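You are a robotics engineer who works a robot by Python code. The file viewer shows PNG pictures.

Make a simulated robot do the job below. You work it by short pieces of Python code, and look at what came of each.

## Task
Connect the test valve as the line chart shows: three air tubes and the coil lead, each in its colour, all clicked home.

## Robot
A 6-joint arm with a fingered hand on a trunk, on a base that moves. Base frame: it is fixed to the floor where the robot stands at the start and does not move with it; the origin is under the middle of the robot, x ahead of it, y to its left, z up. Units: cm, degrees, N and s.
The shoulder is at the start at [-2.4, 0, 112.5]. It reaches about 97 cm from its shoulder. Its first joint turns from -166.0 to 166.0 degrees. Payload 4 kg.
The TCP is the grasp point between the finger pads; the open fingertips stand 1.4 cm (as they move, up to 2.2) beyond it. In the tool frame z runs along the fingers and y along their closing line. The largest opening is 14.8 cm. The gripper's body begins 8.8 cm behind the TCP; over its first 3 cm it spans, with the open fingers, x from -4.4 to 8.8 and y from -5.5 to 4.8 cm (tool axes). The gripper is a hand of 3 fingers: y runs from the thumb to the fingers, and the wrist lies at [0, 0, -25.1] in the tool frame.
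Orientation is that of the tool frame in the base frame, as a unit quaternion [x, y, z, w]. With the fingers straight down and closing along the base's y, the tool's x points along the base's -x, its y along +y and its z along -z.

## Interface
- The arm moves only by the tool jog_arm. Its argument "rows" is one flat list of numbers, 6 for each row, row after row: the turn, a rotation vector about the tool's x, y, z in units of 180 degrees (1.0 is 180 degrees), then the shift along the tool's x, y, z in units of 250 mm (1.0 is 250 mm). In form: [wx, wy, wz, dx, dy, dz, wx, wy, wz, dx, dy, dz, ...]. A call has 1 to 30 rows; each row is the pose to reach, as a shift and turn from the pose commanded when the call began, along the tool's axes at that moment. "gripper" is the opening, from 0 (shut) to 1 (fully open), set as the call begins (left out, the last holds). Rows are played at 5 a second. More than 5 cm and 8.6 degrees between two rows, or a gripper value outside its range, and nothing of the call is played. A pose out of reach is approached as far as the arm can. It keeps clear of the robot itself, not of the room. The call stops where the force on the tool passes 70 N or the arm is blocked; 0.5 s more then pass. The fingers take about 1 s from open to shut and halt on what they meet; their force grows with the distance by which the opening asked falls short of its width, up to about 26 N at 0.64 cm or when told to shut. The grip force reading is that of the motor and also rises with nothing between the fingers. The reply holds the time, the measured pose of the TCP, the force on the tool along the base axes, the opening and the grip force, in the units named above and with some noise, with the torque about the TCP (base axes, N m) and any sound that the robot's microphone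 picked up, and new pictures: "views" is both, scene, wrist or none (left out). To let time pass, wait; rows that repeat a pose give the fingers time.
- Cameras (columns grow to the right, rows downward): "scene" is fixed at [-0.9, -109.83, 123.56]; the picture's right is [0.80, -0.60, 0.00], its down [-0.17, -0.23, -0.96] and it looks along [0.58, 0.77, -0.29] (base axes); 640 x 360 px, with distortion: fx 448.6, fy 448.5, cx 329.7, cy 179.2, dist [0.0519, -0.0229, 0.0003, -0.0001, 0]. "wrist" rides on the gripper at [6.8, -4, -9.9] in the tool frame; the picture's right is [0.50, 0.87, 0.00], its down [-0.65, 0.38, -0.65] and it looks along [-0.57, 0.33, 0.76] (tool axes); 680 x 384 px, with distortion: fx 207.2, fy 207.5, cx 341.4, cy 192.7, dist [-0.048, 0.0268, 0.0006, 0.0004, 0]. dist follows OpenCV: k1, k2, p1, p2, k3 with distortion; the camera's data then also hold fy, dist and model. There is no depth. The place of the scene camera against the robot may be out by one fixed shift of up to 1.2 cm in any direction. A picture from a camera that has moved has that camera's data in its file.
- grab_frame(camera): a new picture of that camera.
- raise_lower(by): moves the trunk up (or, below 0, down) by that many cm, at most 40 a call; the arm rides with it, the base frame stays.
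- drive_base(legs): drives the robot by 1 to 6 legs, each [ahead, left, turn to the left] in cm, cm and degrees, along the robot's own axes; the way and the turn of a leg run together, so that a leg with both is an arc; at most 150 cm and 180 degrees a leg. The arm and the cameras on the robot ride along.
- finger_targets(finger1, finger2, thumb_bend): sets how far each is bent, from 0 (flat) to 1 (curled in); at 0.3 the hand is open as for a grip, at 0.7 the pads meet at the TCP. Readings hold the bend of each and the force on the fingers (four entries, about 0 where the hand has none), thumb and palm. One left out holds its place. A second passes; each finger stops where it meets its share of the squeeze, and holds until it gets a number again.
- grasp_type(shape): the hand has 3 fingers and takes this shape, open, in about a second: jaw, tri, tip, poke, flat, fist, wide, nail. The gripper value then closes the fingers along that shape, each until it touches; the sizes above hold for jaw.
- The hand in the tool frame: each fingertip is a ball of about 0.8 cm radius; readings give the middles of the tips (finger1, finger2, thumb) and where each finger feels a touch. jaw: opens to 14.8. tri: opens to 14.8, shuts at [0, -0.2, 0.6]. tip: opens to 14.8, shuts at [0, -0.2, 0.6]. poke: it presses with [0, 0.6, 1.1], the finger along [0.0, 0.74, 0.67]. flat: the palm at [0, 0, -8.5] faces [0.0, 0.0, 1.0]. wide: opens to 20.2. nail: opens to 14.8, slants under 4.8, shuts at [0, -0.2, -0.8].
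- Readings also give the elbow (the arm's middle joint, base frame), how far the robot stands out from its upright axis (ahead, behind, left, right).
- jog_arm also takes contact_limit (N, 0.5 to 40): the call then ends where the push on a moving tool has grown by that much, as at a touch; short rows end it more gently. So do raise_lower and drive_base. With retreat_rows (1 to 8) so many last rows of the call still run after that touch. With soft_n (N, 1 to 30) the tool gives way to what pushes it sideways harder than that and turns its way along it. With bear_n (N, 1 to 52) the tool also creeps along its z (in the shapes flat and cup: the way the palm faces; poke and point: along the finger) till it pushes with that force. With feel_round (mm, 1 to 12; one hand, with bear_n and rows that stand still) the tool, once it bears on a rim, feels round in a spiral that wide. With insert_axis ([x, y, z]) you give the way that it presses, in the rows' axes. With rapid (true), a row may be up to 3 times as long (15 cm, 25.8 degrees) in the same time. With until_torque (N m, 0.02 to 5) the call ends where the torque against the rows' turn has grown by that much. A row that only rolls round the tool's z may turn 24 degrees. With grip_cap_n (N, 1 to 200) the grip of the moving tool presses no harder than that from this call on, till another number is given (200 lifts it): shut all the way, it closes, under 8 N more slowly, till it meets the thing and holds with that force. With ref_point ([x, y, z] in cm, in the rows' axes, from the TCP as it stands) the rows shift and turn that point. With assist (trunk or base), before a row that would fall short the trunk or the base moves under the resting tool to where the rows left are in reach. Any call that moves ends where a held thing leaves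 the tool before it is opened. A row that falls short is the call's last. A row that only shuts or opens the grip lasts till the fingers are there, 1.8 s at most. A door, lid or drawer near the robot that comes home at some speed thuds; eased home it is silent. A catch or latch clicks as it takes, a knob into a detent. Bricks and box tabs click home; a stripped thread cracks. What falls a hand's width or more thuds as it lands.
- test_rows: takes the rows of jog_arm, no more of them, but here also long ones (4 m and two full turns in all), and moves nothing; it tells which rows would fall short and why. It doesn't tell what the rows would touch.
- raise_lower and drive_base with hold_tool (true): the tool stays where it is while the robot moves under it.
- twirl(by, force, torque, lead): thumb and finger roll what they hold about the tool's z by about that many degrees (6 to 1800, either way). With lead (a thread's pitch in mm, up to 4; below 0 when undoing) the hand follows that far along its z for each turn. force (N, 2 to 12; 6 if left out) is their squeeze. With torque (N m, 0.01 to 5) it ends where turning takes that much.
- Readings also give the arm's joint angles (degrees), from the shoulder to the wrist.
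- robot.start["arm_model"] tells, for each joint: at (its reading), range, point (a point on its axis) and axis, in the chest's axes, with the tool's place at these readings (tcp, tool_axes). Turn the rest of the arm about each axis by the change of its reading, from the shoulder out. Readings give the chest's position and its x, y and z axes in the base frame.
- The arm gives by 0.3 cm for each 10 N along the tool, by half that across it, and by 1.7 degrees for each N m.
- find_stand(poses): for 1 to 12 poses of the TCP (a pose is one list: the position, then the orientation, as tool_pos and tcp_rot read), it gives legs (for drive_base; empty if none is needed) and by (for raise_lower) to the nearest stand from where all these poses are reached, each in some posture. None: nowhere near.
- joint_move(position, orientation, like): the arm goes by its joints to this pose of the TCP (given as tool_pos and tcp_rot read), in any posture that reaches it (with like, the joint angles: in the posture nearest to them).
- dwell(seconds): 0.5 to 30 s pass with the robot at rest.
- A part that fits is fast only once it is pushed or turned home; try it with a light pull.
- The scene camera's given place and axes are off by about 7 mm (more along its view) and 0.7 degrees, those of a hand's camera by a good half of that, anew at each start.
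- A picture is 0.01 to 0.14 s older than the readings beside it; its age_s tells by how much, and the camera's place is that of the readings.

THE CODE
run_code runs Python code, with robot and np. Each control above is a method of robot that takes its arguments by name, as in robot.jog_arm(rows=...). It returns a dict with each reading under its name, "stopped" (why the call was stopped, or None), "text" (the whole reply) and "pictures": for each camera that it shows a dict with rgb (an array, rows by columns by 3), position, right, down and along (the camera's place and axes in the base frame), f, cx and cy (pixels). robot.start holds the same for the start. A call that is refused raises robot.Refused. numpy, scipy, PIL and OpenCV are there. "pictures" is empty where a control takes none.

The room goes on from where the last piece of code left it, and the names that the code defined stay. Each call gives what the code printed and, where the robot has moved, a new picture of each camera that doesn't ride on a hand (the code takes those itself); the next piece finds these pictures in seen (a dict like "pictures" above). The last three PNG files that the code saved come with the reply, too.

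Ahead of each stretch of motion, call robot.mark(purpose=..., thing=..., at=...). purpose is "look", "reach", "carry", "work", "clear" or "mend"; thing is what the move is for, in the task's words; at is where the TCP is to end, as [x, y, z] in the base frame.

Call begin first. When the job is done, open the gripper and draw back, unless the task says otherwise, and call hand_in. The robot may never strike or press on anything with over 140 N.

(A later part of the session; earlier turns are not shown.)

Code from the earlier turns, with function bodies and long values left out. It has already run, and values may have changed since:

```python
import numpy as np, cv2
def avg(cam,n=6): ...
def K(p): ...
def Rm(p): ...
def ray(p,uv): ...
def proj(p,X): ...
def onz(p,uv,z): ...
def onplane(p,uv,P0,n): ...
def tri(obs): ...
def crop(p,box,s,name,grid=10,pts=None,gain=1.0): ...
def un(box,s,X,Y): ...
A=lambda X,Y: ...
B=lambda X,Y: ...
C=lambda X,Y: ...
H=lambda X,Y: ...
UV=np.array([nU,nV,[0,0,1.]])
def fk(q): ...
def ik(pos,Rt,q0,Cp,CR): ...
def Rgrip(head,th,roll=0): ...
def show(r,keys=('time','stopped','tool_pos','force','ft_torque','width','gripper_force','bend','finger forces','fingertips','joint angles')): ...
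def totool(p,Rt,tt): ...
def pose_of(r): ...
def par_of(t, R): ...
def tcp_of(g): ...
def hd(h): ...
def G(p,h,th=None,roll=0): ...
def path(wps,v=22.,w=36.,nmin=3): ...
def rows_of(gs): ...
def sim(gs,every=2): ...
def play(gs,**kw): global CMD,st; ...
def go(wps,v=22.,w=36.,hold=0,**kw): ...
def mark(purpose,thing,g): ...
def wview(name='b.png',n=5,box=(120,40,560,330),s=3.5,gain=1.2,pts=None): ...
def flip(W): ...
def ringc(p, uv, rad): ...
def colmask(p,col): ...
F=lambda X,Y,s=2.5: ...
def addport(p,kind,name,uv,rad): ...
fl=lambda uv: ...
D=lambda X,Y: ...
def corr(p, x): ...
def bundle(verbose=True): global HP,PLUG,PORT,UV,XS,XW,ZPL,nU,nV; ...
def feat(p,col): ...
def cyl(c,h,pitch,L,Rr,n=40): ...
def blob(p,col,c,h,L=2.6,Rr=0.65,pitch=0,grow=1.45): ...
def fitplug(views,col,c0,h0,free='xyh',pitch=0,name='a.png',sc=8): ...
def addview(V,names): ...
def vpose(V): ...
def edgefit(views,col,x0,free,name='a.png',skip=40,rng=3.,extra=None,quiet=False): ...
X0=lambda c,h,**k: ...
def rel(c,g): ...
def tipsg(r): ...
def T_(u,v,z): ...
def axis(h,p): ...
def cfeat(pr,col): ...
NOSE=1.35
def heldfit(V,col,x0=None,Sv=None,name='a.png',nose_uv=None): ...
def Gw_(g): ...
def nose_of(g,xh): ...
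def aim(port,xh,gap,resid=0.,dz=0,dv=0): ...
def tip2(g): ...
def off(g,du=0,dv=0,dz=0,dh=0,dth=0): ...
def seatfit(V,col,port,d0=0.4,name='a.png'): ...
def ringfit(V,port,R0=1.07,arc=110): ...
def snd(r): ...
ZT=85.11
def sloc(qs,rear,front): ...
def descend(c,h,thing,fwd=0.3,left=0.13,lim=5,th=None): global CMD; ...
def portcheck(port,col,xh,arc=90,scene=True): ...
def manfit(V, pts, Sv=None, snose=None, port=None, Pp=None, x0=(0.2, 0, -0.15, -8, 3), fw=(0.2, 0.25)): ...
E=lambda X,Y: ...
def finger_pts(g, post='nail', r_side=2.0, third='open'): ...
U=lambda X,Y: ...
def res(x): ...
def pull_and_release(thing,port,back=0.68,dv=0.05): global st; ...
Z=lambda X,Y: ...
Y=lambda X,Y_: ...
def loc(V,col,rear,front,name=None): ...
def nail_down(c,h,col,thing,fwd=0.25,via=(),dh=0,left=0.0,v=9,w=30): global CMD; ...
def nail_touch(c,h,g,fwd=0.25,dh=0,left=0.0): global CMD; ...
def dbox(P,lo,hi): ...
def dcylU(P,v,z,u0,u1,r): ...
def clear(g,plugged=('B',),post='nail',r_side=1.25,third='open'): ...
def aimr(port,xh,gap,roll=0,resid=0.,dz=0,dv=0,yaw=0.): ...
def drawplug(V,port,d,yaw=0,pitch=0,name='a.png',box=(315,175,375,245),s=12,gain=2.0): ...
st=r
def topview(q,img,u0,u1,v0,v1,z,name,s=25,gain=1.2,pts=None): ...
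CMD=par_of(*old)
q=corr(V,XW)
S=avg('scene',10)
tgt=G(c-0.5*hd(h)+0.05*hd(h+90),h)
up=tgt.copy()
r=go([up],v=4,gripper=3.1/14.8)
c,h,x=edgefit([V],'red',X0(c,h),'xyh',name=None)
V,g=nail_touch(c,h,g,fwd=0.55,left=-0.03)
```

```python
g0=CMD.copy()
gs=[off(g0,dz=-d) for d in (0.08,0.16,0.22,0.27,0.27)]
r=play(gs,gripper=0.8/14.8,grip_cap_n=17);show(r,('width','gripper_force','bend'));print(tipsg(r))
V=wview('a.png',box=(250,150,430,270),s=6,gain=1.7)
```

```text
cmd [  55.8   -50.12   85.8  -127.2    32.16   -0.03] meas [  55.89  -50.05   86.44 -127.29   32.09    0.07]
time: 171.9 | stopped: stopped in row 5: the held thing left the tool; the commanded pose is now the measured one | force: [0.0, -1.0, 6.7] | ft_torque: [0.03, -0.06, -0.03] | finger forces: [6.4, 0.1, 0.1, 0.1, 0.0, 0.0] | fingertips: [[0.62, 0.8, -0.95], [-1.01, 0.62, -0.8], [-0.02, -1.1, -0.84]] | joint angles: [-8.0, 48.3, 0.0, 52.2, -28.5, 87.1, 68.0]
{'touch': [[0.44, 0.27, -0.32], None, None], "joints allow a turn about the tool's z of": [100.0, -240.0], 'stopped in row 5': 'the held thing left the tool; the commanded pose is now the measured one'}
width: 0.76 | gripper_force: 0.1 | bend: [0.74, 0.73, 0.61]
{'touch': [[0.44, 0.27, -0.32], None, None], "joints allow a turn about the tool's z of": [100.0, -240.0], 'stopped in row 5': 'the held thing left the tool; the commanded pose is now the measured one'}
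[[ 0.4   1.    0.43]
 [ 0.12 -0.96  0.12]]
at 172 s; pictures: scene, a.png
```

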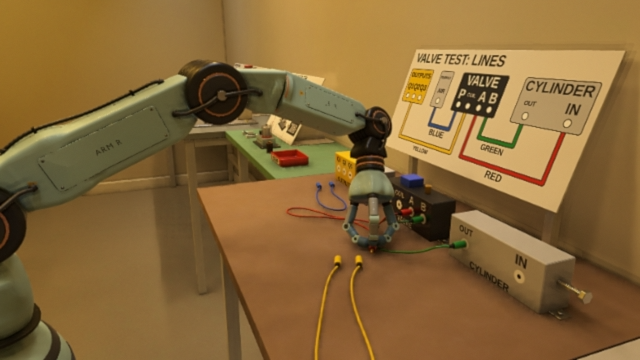

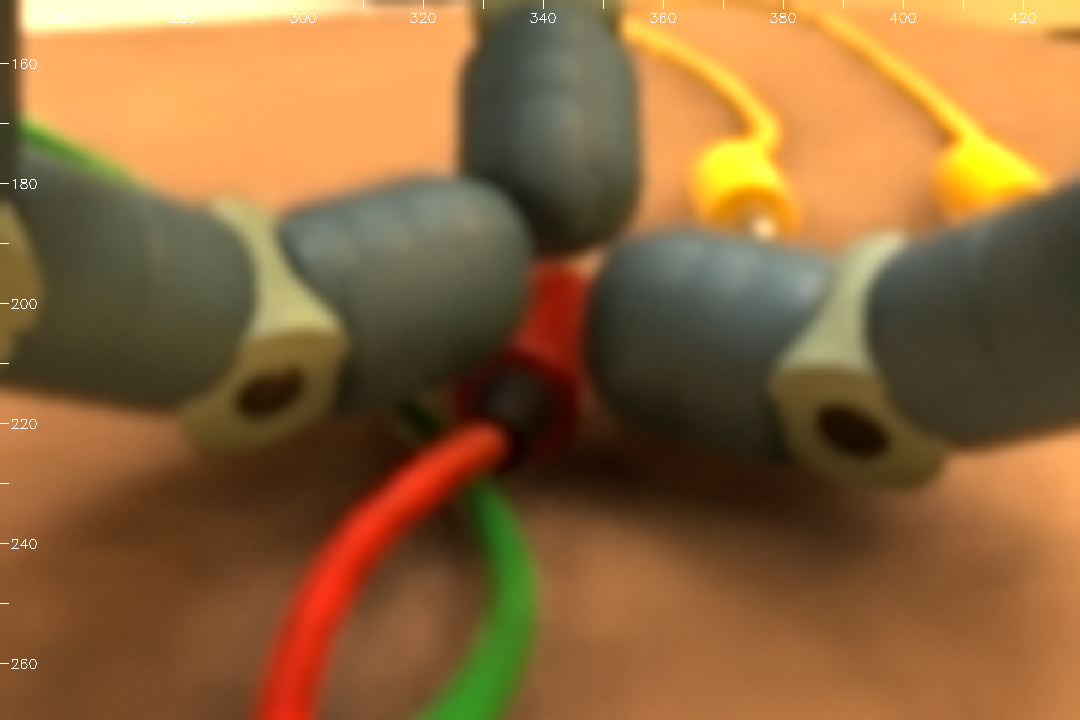

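```python
g0=CMD.copy();print(g0)
tg=g0.copy();tg[2]=86.2;tg[:3]+=0.1*hd(h+90)
mark('mend','second red tube plug',tg)
r=play([g0,(g0+tg)/2,tg],gripper=2.0/14.8);show(r,('width','gripper_force','bend'));print(tipsg(r))
V=wview('a.png',box=(250,150,430,270),s=6,gain=1.7);g=par_of(*vpose(V))
c,h2,x=edgefit([V],'red',X0(c,h-8),'xyh',name='b.png');print(g,'plug rel',rel(c,g),h2-g[3])
```

```text
[  55.89  -50.05   86.44 -127.29   32.09    0.07]
cmd [  55.97  -50.11   86.2  -127.29   32.09    0.07] meas [  56.04  -49.96   86.26 -127.29   31.97    0.15]
time: 173.4 | stopped: None | force: [0.7, 1.3, 3.4] | ft_torque: [0.04, -0.07, 0.05] | finger forces: [0.0, 0.0, 0.0, 0.0, 0.0, 0.1] | fingertips: [[1.63, 0.86, -0.86], [-1.59, 0.88, -0.81], [0.05, -1.85, -0.86]] | joint angles: [-8.0, 48.6, 0.0, 52.1, -28.4, 86.9, 68.0]
{"joints allow a turn about the tool's z of": [100.0, -240.0]}
width: 2.11 | gripper_force: 0.1 | bend: [0.7, 0.7, 0.58]
{"joints allow a turn about the tool's z of": [100.0, -240.0]}
[[-0.27  1.56 -0.1 ]
 [-0.26 -1.58 -0.09]]
red {'p': 0.0, 'L': 2.4, 'R': 0.6, 'x': 55.53, 'y': -50.81, 'z': 85.71, 'h': -130.33} rms 0.39 45
[  55.95  -50.01   86.03 -127.28   31.95    0.13] plug rel [ 0.89  0.15 -0.32] -3.0543376867495624
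at 174 s; pictures: scene, a.png, b.png
```

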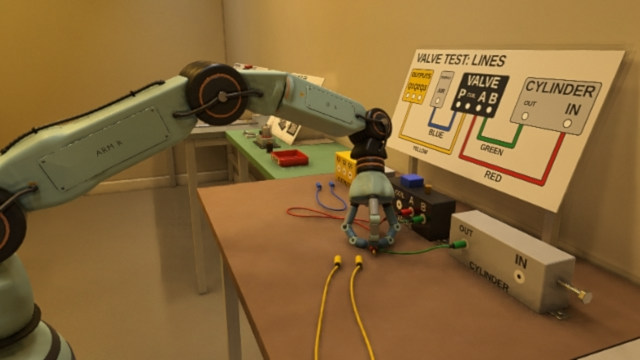

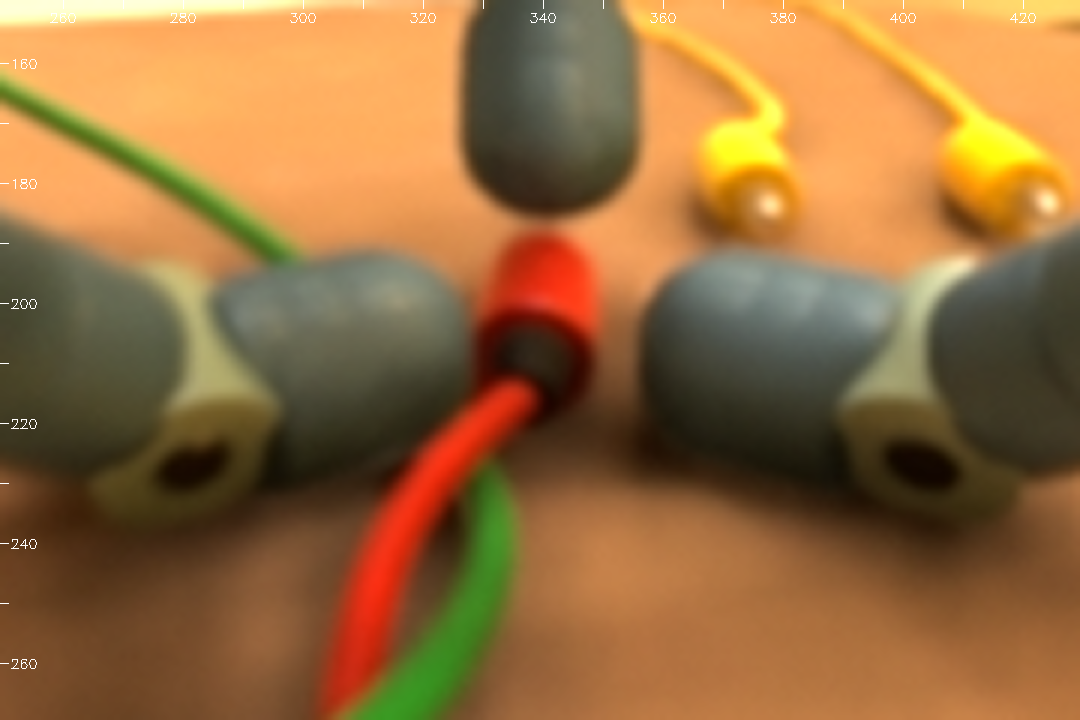

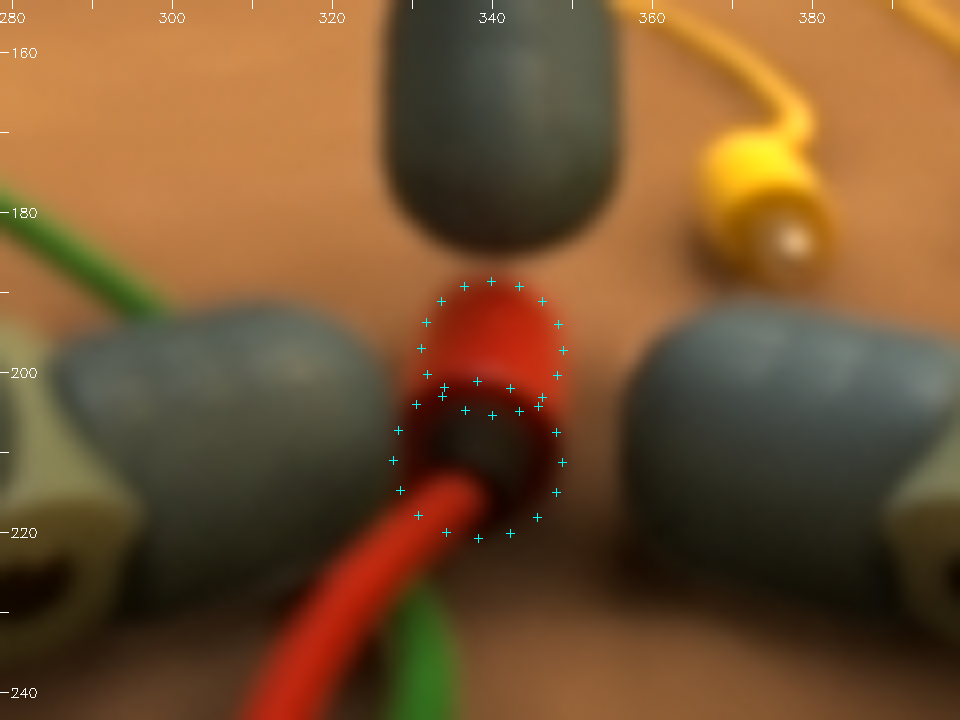

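```python
S2=avg('scene',12);qs=corr(S2,XS)
crop(S2,(345,222,405,262),18,'b.png',gain=1.7,pts=proj(qs,[c+hd(h2)*1.2,c+hd(h2)*2.55]))
crop(S,(345,222,405,262),18,'a.png',gain=1.7)
print(st['force'],st['ft_torque'])
```

```text
[0.7, 1.3, 3.4] [0.04, -0.07, 0.05]
at 174 s; pictures: b.png, a.png
```

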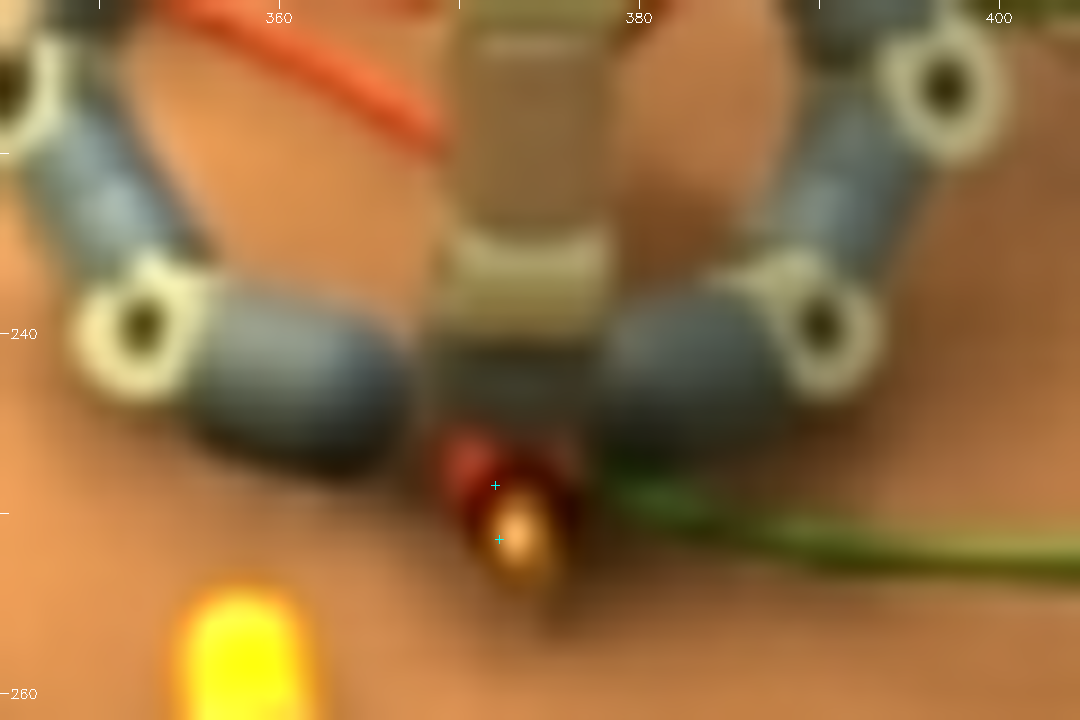

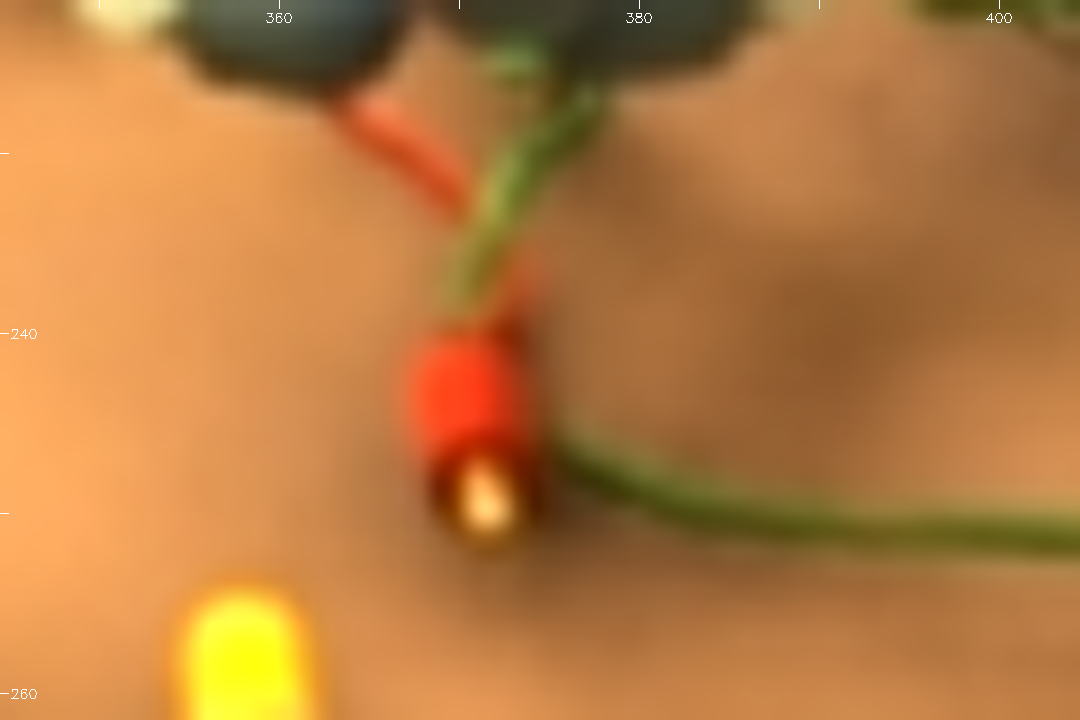

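```python
g0=CMD.copy();f_=hd(g0[3]);l_=hd(g0[3]+90)
def offh(g,df=0,dl=0,dz=0,dh=0): return g+np.r_[df*hd(g[3])+dl*hd(g[3]+90)+[0,0,dz],dh,0,0]
r=play([offh(g0,0.15,0.05,0.22),offh(g0,0.6,0.12,0.28),offh(g0,0.9,0.15,0.2)])
g1=CMD.copy()
r=play([offh(g1,0,0,-0.1),offh(g1,0,0,-0.2),offh(g1,0,0,-0.25)],gripper=0.6/14.8,grip_cap_n=3.5);show(r,('width','gripper_force','bend'));print(tipsg(r))
V=wview('a.png',box=(250,150,430,270),s=6,gain=1.7);g=par_of(*vpose(V));print(g)
```

```text
cmd [  55.54  -50.92   86.4  -127.29   32.09    0.07] meas [  55.53  -50.9    86.27 -127.29   31.97    0.15]
time: 175.2 | stopped: None | force: [-0.2, 1.6, 1.6] | ft_torque: [0.03, -0.03, 0.01] | finger forces: [0.1, 0.1, 0.1, 0.0, 0.1, 0.1] | fingertips: [[1.57, 0.84, -0.81], [-1.59, 0.88, -0.81], [0.05, -1.85, -0.86]] | joint angles: [-7.2, 47.7, 0.0, 53.7, -28.6, 86.0, 67.7]
{"joints allow a turn about the tool's z of": [100.0, -240.0]}
cmd [  55.54  -50.92   86.15 -127.29   32.09    0.07] meas [  55.65  -50.92   86.05 -127.18   32.24    0.05]
time: 176.5 | stopped: None | force: [0.6, 0.3, 2.7] | ft_torque: [-0.02, 0.01, -0.01] | finger forces: [3.6, 1.6, 0.0, 0.0, 3.1, 0.0] | fingertips: [[1.25, 0.88, -0.8], [-0.99, 0.57, -1.0], [-0.05, -1.37, -0.76]] | joint angles: [-7.2, 48.0, 0.0, 53.6, -28.6, 85.9, 67.7]
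{'touch': [[1.05, 0.24, -0.17], [-0.51, 0.29, -0.3], [0.42, -0.88, -0.27]], "joints allow a turn about the tool's z of": [100.0, -240.0]}
width: 1.12 | gripper_force: 3.5 | bend: [0.72, 0.74, 0.6]
{'touch': [[1.05, 0.24, -0.17], [-0.51, 0.29, -0.3], [0.42, -0.88, -0.27]], "joints allow a turn about the tool's z of": [100.0, -240.0]}
[[ 0.05  1.39  0.03]
 [ 0.07 -1.21 -0.  ]]
[  55.43  -50.89   86.06 -127.29   31.95    0.1 ]
at 177 s; pictures: scene, a.png
```

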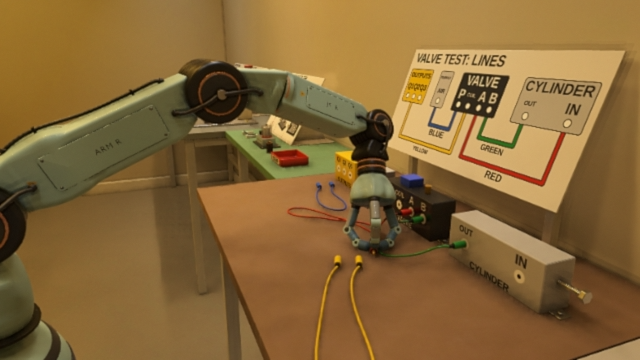

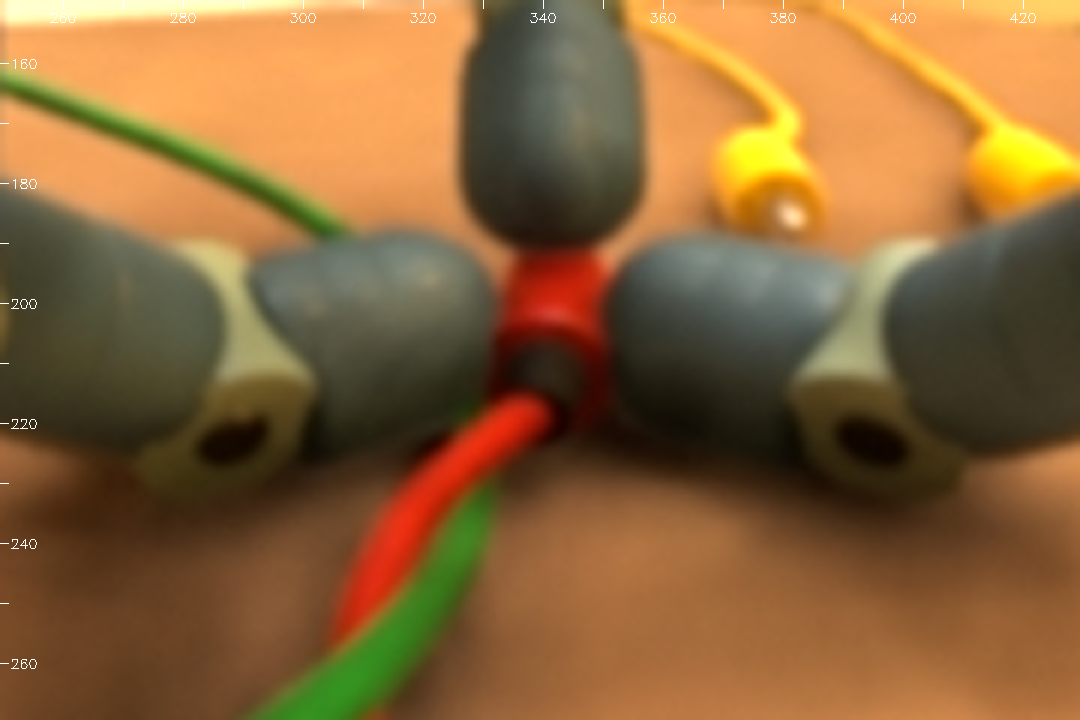

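```python
g1=CMD.copy()
mark('reach','second red tube plug',offh(g1,0,0,-0.2))
r=play([offh(g1,0.03,0,-0.1),offh(g1,0.05,0,-0.18),offh(g1,0.05,0,-0.2)],grip_cap_n=12.5);show(r,('width','gripper_force','bend'));print(tipsg(r))
V=wview('a.png',box=(250,150,430,270),s=6,gain=1.7);g=par_of(*vpose(V));print(g)
```

```text
cmd [  55.51  -50.96   85.95 -127.29   32.09    0.07] meas [  55.69  -50.78   85.98 -127.2    32.16   -0.03]
time: 177.3 | stopped: None | force: [-1.3, 1.6, 4.1] | ft_torque: [0.06, -0.08, 0.03] | finger forces: [10.4, 8.1, 0.0, 0.0, 12.5, 0.0] | fingertips: [[1.04, 0.91, -0.83], [-0.34, 0.19, -1.57], [-0.06, -1.28, -0.82]] | joint angles: [-7.2, 48.2, 0.0, 53.4, -28.6, 85.9, 67.7]
{'touch': [[0.75, 0.19, -0.29], [0.3, -0.1, -1.09], [0.37, -0.85, -0.24]], "joints allow a turn about the tool's z of": [100.0, -240.0]}
width: 0.89 | gripper_force: 12.8 | bend: [0.72, 0.79, 0.61]
{'touch': [[0.75, 0.19, -0.29], [0.3, -0.1, -1.09], [0.37, -0.85, -0.24]], "joints allow a turn about the tool's z of": [100.0, -240.0]}
[[ 0.2   1.31  0.16]
 [ 0.08 -1.14  0.08]]
[  55.56  -50.89   85.95 -127.22   31.95    0.05]
at 177 s; pictures: scene, a.png
```

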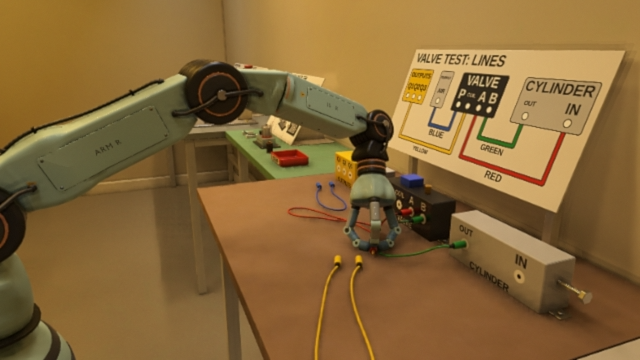

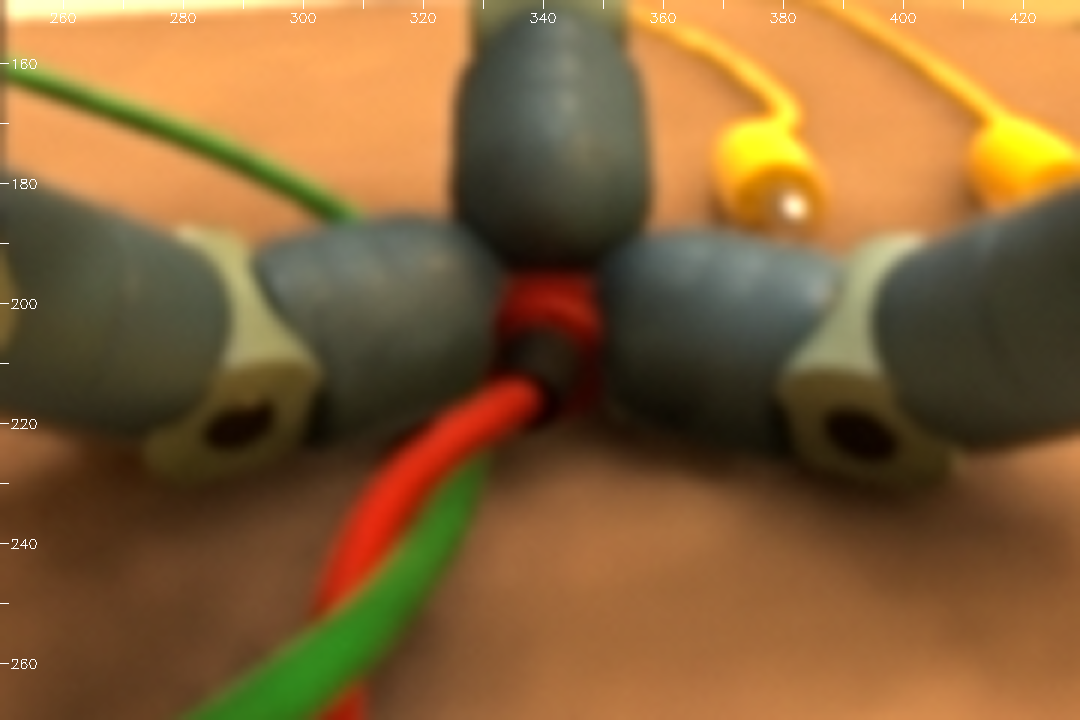

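```python
r=robot.finger_targets(finger2=0.0);st=r;show(r,('time','bend','finger forces','fingertips','force'))
g0=CMD.copy()
tg=off(g0,dz=2.5)
mark('carry','second red tube plug',tg)
r=play([off(g0,dz=d) for d in (0.2,0.6,1.2,1.9,2.5)],grip_cap_n=200);show(r,('bend','gripper_force'));print(tipsg(r))
V=wview('b.png')
xh,c,a=heldfit(V,'red',[0.8,0.1,-0.1,-5,3])
```

```text
time: 178.6 | bend: [0.73, 0.7, 0.61] | finger forces: [11.0, 0.0, 0.0, 0.0, 13.9, 0.0] | fingertips: [[0.84, 1.03, -0.78], [-1.6, 0.93, -0.85], [0.04, -1.21, -0.77]] | force: [0.9, 0.1, 2.9]
{'mean force': [-0.29, 1.02, 3.51], 'touch': [[0.51, 0.39, -0.37], None, [0.15, -0.73, -0.36]]}
cmd [  55.51  -50.96   88.45 -127.29   32.09    0.07] meas [  55.57  -51.14   88.15 -127.31   32.17   -0.  ]
time: 180.0 | stopped: None | force: [0.3, 0.6, -0.3] | ft_torque: [0.02, 0.03, 0.01] | finger forces: [11.3, 0.0, 0.0, 0.0, 12.3, 0.1] | fingertips: [[0.74, 0.99, -0.83], [-5.38, 3.13, 0.02], [-0.04, -1.15, -0.97]] | joint angles: [-7.1, 46.8, 0.0, 52.3, -28.5, 88.0, 66.5]
{'touch': [[0.58, 0.42, -0.4], None, [0.26, -0.62, -0.47]], "joints allow a turn about the tool's z of": [100.0, -230.0]}
bend: [0.73, 0.41, 0.63] | gripper_force: 12.1
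{'touch': [[0.58, 0.42, -0.4], None, [0.26, -0.62, -0.47]], "joints allow a turn about the tool's z of": [100.0, -230.0]}
[[ 0.45  1.23  0.32]
 [ 0.05 -1.02  0.23]]
in hand (fwd,left,up,yaw,pitch) [  0.4   -0.04   0.14 -17.32   4.28] rms 0.53 40
at 180 s; pictures: scene, b.png, a.png
```

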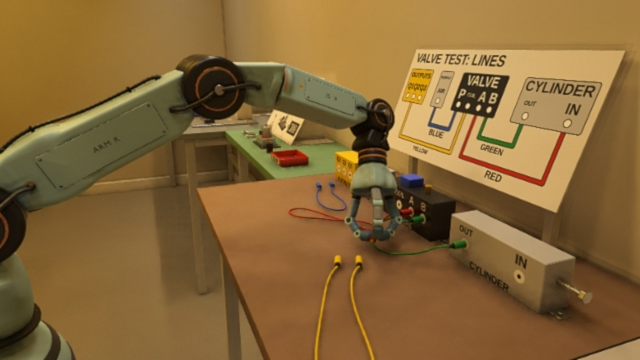

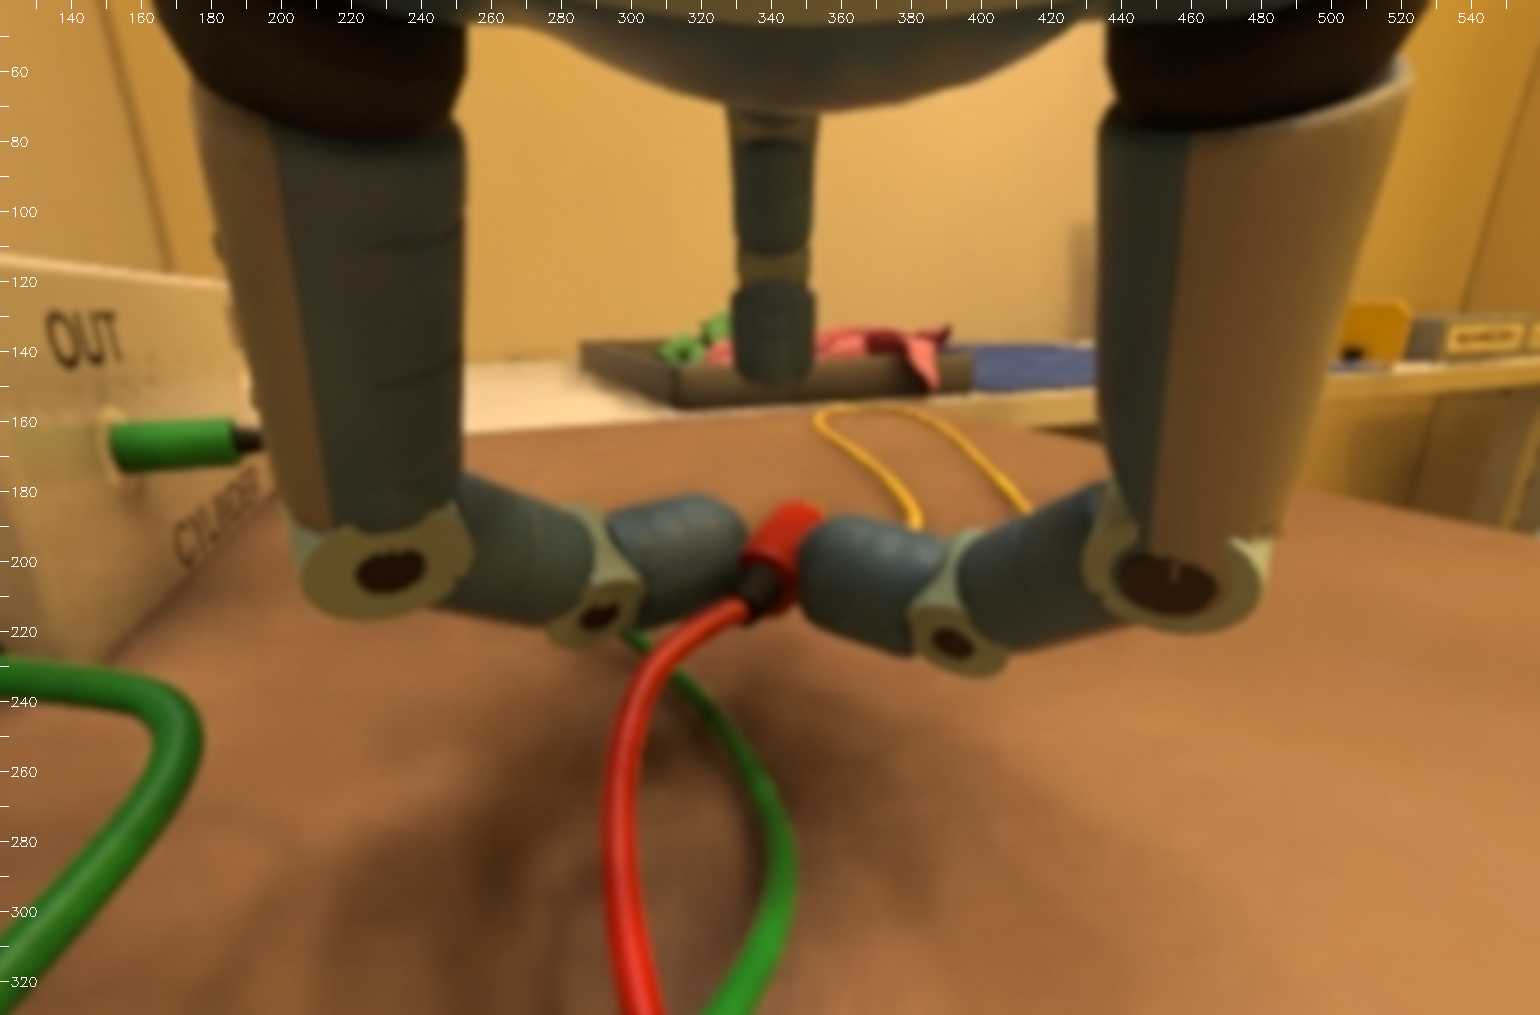

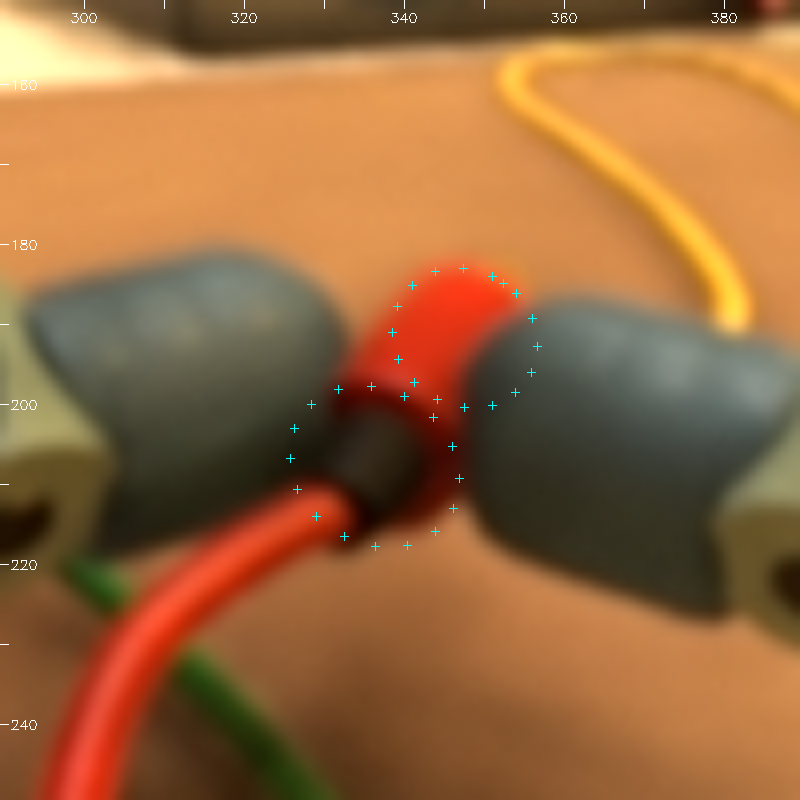

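```python
S=avg('scene',12);qs=corr(S,XS);g=par_of(*vpose(V))
pts=[]
for fw in (0.4,0.9):
    x=xh.copy();x[0]=fw;x[2]=xh[2]-(fw-0.4)*0.3;n,a=nose_of(g,x);pts+=[n]
crop(S,(345,215,405,255),18,'a.png',gain=1.7,pts=proj(qs,pts));print(proj(qs,pts))
def clear(g,plugged=('B',),post='nail',r_side=1.25,third='open'):
    F=finger_pts(g,post,r_side,third);out={}
    for k,Q in F.items():
        P=np.vstack([np.linspace(Q[i],Q[i+1],12) for i in range(3)]);rad=np.repeat([1.0,0.95,0.8],12)
        ob={'box':dbox(P,(79.08,-66,85),(85.1,14,93.35)),'coil':dbox(P,(80.3,-26.3,93),(84,-22.2,95.35)),
            'button':np.hypot(np.maximum(np.hypot(P[:,0]-82,P[:,1]+30.66)-0.55,0),np.maximum(P[:,2]-95.3,0)),'table':P[:,2]-ZT}
        for p in plugged:
            _,v,z=UV@PORT[p];ob[p]=np.minimum(dcylU(P,v,z,76.68,79.08,0.6),dcylU(P,v,z,75.8,76.68,0.36));ob[p+'t']=dcylU(P,v,z-0.1,73,75.8,0.2)
        for o,d in ob.items():
            m=(d-rad).min()
            if m<0.9: out[k+'-'+o]=round(float(m),2)
    return out
xh=np.array([0.85,-0.1,0.0,-17,4.5])
ga=aimr('IN',xh,2.0,0,dz=0.2);print(ga,UV@ga[:3],clear(aimr('IN',xh,-1.35),()))
wps=[np.r_[T_(66.2,-39,91.5),-108,32,0],np.r_[T_(66.5,-50,93),-62,30,0],np.r_[T_(68.5,-58,92),-20,28,0],off(ga,du=-1.8,dz=0.7),ga]
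gs=path(wps,v=13,w=36);print(len(gs));sim(gs,2)
```

```text
[[370.06 238.76]
 [370.25 240.57]]
[ 56.24 -76.84  89.54   2.44  27.3    0.  ] [ 73.7  -60.29  89.54] {'th-box': 0.85}
23
0 [  55.5  -51.    88.5 -126.8   32.1    0.1] [ -7.  46.   0.  53. -29.  88.  66.] 0.0
2 [  54.9  -52.4   90.2 -118.5   32.1    0. ] [ -7.  41.   0.  61. -31.  82.  60.] 0.0
4 [  54.1  -55.    91.7 -104.5   32.     0. ] [ -5.  34.   0.  71. -35.  71.  49.] 0.0
6 [ 53.1 -58.3  92.4 -90.5  31.5   0. ] [ -1.  28.   0.  80. -37.  59.  37.] 0.0
8 [ 52.3 -61.7  92.8 -76.5  30.8   0. ] [  4.  24.   0.  87. -36.  47.  21.] 0.0
10 [ 51.9 -64.9  93.  -62.6  30.    0. ] [ 10.  22.   0.  90. -29.  37.  -0.] 0.0
12 [ 51.8 -67.9  92.9 -48.6  29.3   0. ] [ 16.  23.   0.  89. -13.  30. -30.] 0.0
14 [ 51.8 -70.7  92.5 -34.6  28.6   0. ] [ 22.  25.   0.  87.   7.  30. -65.] 0.0
16 [ 51.8 -73.2  92.  -20.6  28.    0. ] [ 26.  28.   0.  81.  23.  35. -94.] 0.0
18 [ 52.5 -74.9  91.3  -6.6  27.6   0. ] [  29.   34.    0.   73.   31.   44. -113.] 0.0
20 [ 55.2 -76.6  89.9   2.4  27.3   0. ] [  30.   42.    0.   59.   31.   52. -120.] 0.0
22 [ 56.2 -76.8  89.5   2.4  27.3   0. ] [  29.   44.    0.   56.   30.   53. -119.] 0.0
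at 180 s; pictures: a.png
```

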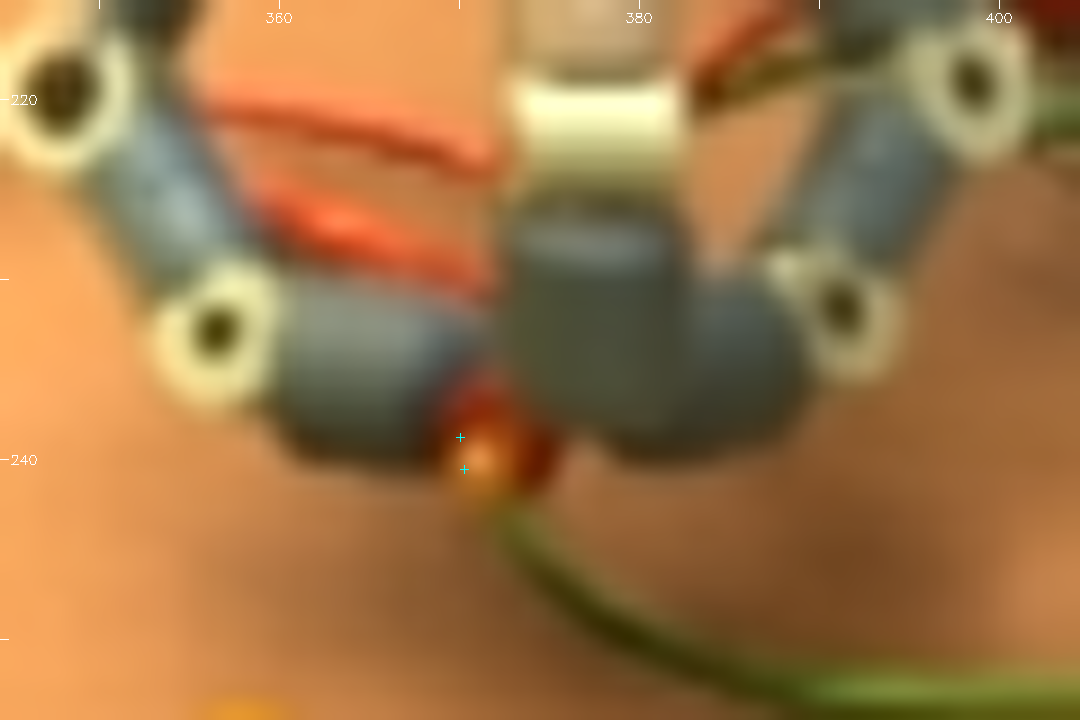

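```python
xh=np.array([1.0,-0.08,-0.04,-16.5,4.5])
ga=aimr('IN',xh,1.8,0,dz=0.25)
wps=[np.r_[T_(66.2,-39,91.3),-108,32,0],np.r_[T_(66.5,-50,92.6),-62,30,0],np.r_[T_(68.5,-58,91.8),-20,28,0],off(ga,du=-1.8,dz=0.7),ga]
mark('carry','second red tube plug',ga)
r=go(wps,v=13,w=36);show(r,('bend','gripper_force'));print(tipsg(r))
V=wview('c.png');g=par_of(*vpose(V));Pp=ringfit(V,'IN',arc=100);n,a=nose_of(g,xh);print(g,UV@(n-Pp),UV@a)
crop(V,(315,155,385,230),12,'a.png',gain=1.5,pts=proj(corr(V,XW),[Pp,n]))
S=avg('scene',8);qs=corr(S,XS);m=proj(qs,PORT['IN']).astype(int)
crop(S,(m[0]-44,m[1]-20,m[0]+14,m[1]+18),16,'b.png',gain=1.4,pts=proj(qs,[Pp,n,n-a*NOSE]))
```

```text
cmd [ 56.29 -76.9   89.64   1.94  27.31   0.  ] meas [ 55.67 -76.91  89.98   2.92  29.79  -0.6 ]
time: 185.1 | stopped: None | force: [-26.2, 8.5, 7.8] | ft_torque: [-0.25, -1.53, 0.49] | finger forces: [13.3, 28.5, 0.0, 0.0, 13.0, 0.0] | fingertips: [[0.61, 1.05, -0.88], [-4.17, 2.74, -0.12], [0.03, -1.13, -0.95]] | joint angles: [30.0, 42.8, 0.0, 59.4, 34.1, 50.8, -123.0]
{'touch': [[0.45, 0.53, -0.5], [-5.6, 3.35, -0.73], [0.17, -0.67, -0.58]], "joints allow a turn about the tool's z of": [290.0, -50.0]}
bend: [0.73, 0.48, 0.63] | gripper_force: 27.1
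{'touch': [[0.45, 0.53, -0.5], [-5.6, 3.35, -0.73], [0.17, -0.67, -0.58]], "joints allow a turn about the tool's z of": [290.0, -50.0]}
[[ 0.55  1.21  0.44]
 [ 0.01 -0.96  0.18]]
IN ring at [-60.22  89.29] was [-60.14  89.27] rms 0.059 22
[ 55.64 -76.93  90.     2.73  29.74  -0.58] [-2.43 -0.06  0.74] [1.   0.01 0.04]
at 185 s; pictures: scene, c.png, a.png, b.png
```

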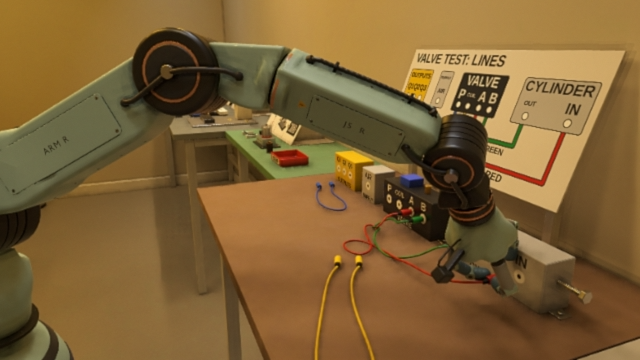

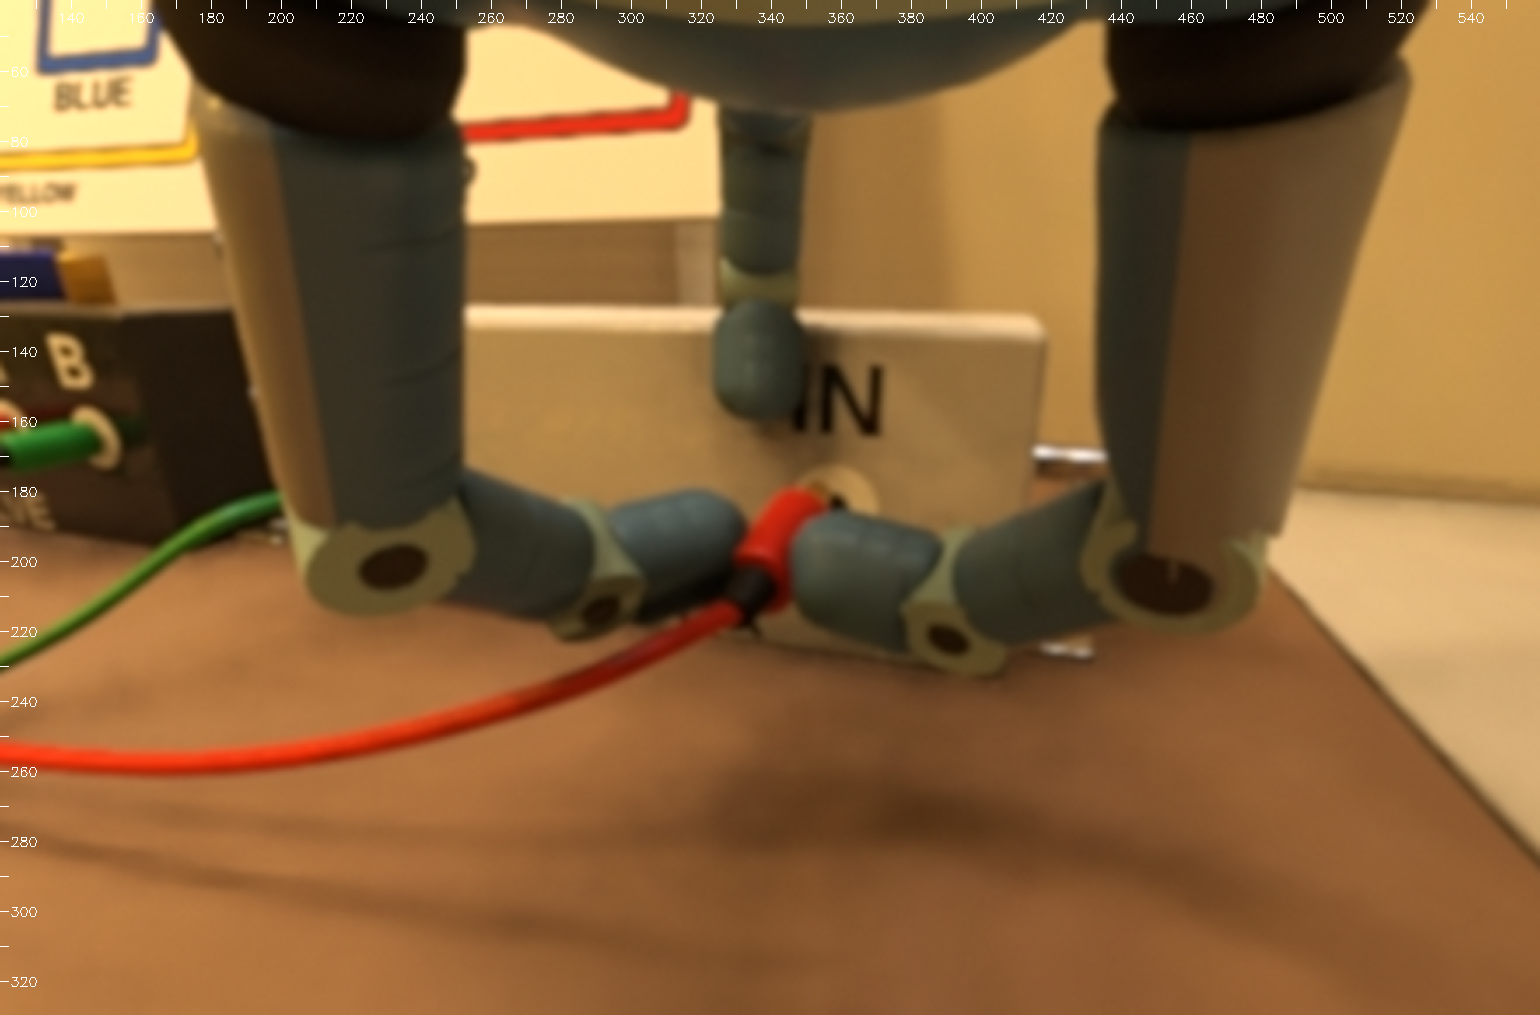

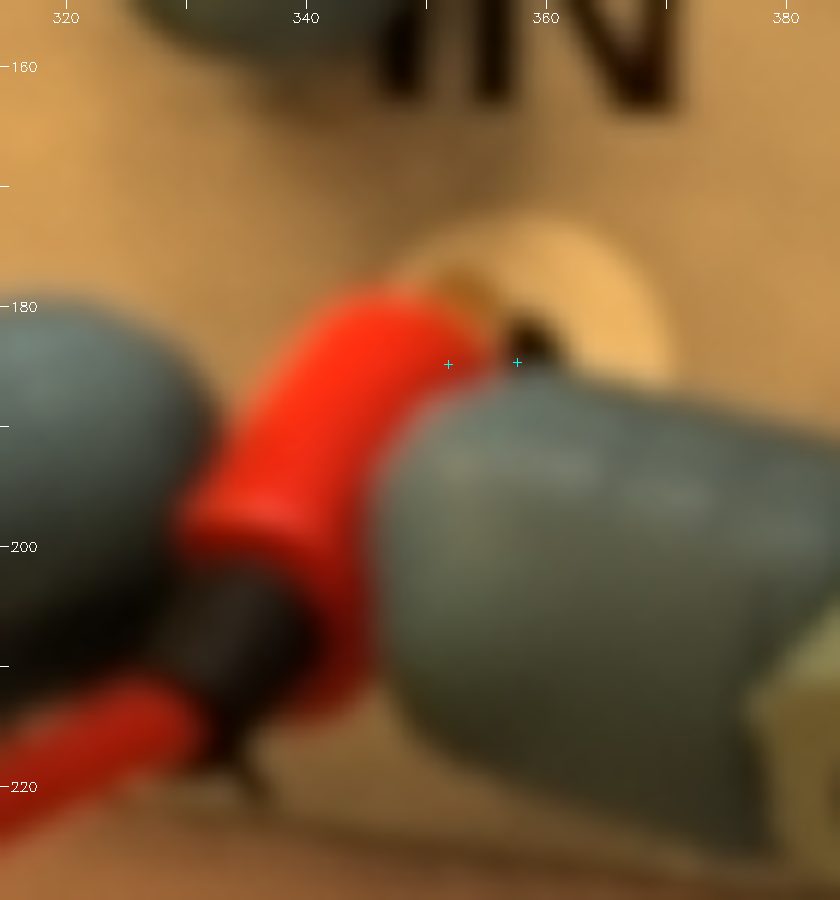

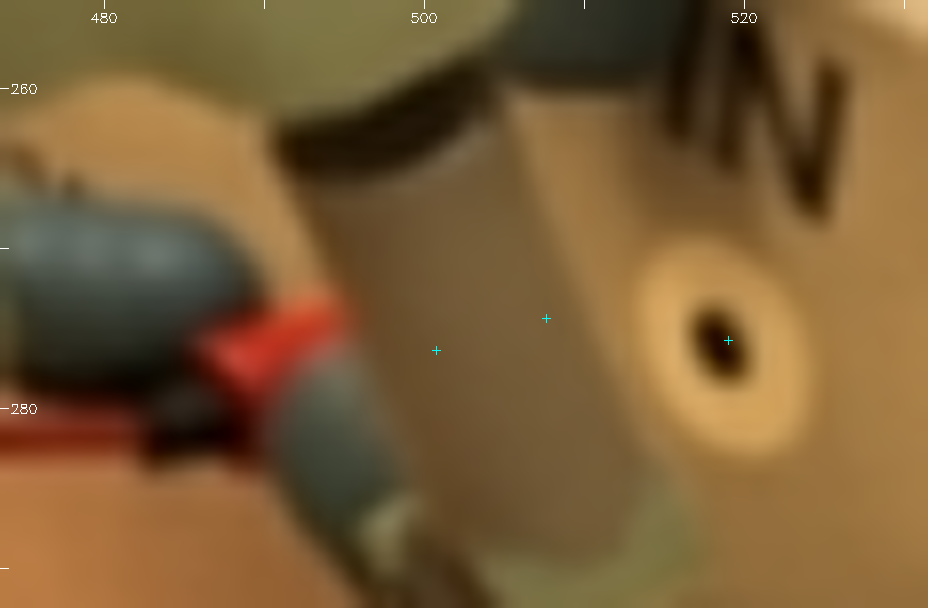

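```python
gb=off(CMD,-3.2,0,1.5)
mark('mend','second red tube plug',gb)
r=go([off(CMD,-1.5,0,0.3),gb],v=7)
for i in range(3):
    r=robot.finger_targets(finger2=0.0);st=r;show(r,('time','bend','finger forces','fingertips','force'))
    if r['bend'][1]<0.13: break
print(tipsg(r))
V=wview('c.png');g=par_of(*vpose(V));Pp=ringfit(V,'IN',arc=100);n,a=nose_of(g,xh);print(g,UV@(n-Pp),UV@a)
crop(V,(315,155,385,230),12,'a.png',gain=1.5,pts=proj(corr(V,XW),[Pp,n]))
S=avg('scene',8);qs=corr(S,XS);m=proj(qs,n).astype(int)
crop(S,(m[0]-34,m[1]-20,m[0]+34,m[1]+22),14,'b.png',gain=1.4,pts=proj(qs,[Pp,n,n-a*NOSE]))
```

```text
cmd [ 53.19 -76.1   91.14   1.94  27.31   0.  ] meas [ 53.27 -76.09  90.94   1.99  27.58   0.04]
time: 186.7 | stopped: None | force: [-0.2, 0.2, -0.9] | ft_torque: [0.03, 0.01, 0.01] | finger forces: [13.5, 0.0, 0.1, 0.1, 13.0, 0.0] | fingertips: [[0.61, 1.05, -0.88], [-6.96, 4.07, -0.23], [0.03, -1.13, -0.95]] | joint angles: [30.8, 38.4, 0.0, 65.3, 32.7, 50.9, -122.4]
{'touch': [[0.45, 0.41, -0.54], None, [0.23, -0.57, -0.54]], "joints allow a turn about the tool's z of": [290.0, -50.0]}
time: 187.7 | bend: [0.73, 0.21, 0.61] | finger forces: [13.5, 0.0, 0.0, 0.0, 12.4, 0.1] | fingertips: [[0.61, 1.05, -0.78], [-7.98, 4.62, -0.4], [0.03, -1.13, -0.95]] | force: [0.6, 0.0, 0.4]
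{'mean force': [0.03, -0.08, 0.0], 'touch': [[0.59, 0.52, -0.54], None, [0.18, -0.62, -0.73]]}
time: 188.6 | bend: [0.73, 0.05, 0.97] | finger forces: [13.7, 0.1, 0.0, 0.0, 12.0, 0.0] | fingertips: [[0.61, 1.05, -0.78], [-9.52, 5.44, -1.13], [0.07, -1.0, -0.98]] | force: [0.9, -0.1, -1.0]
{'mean force': [0.17, 0.03, 0.03], 'touch': [[0.49, 0.49, -0.45], None, [0.2, -0.62, -0.76]]}
[[ 0.6   1.21  0.35]
 [ 0.02 -0.83  0.23]]
IN ring at [-60.15  89.27] was [-60.14  89.27] rms 0.028 18
[ 53.33 -76.15  90.96   1.83  27.39   0.06] [-4.85 -0.01  1.57] [ 1. -0.  0.]
at 189 s; pictures: scene, c.png, a.png, b.png
```

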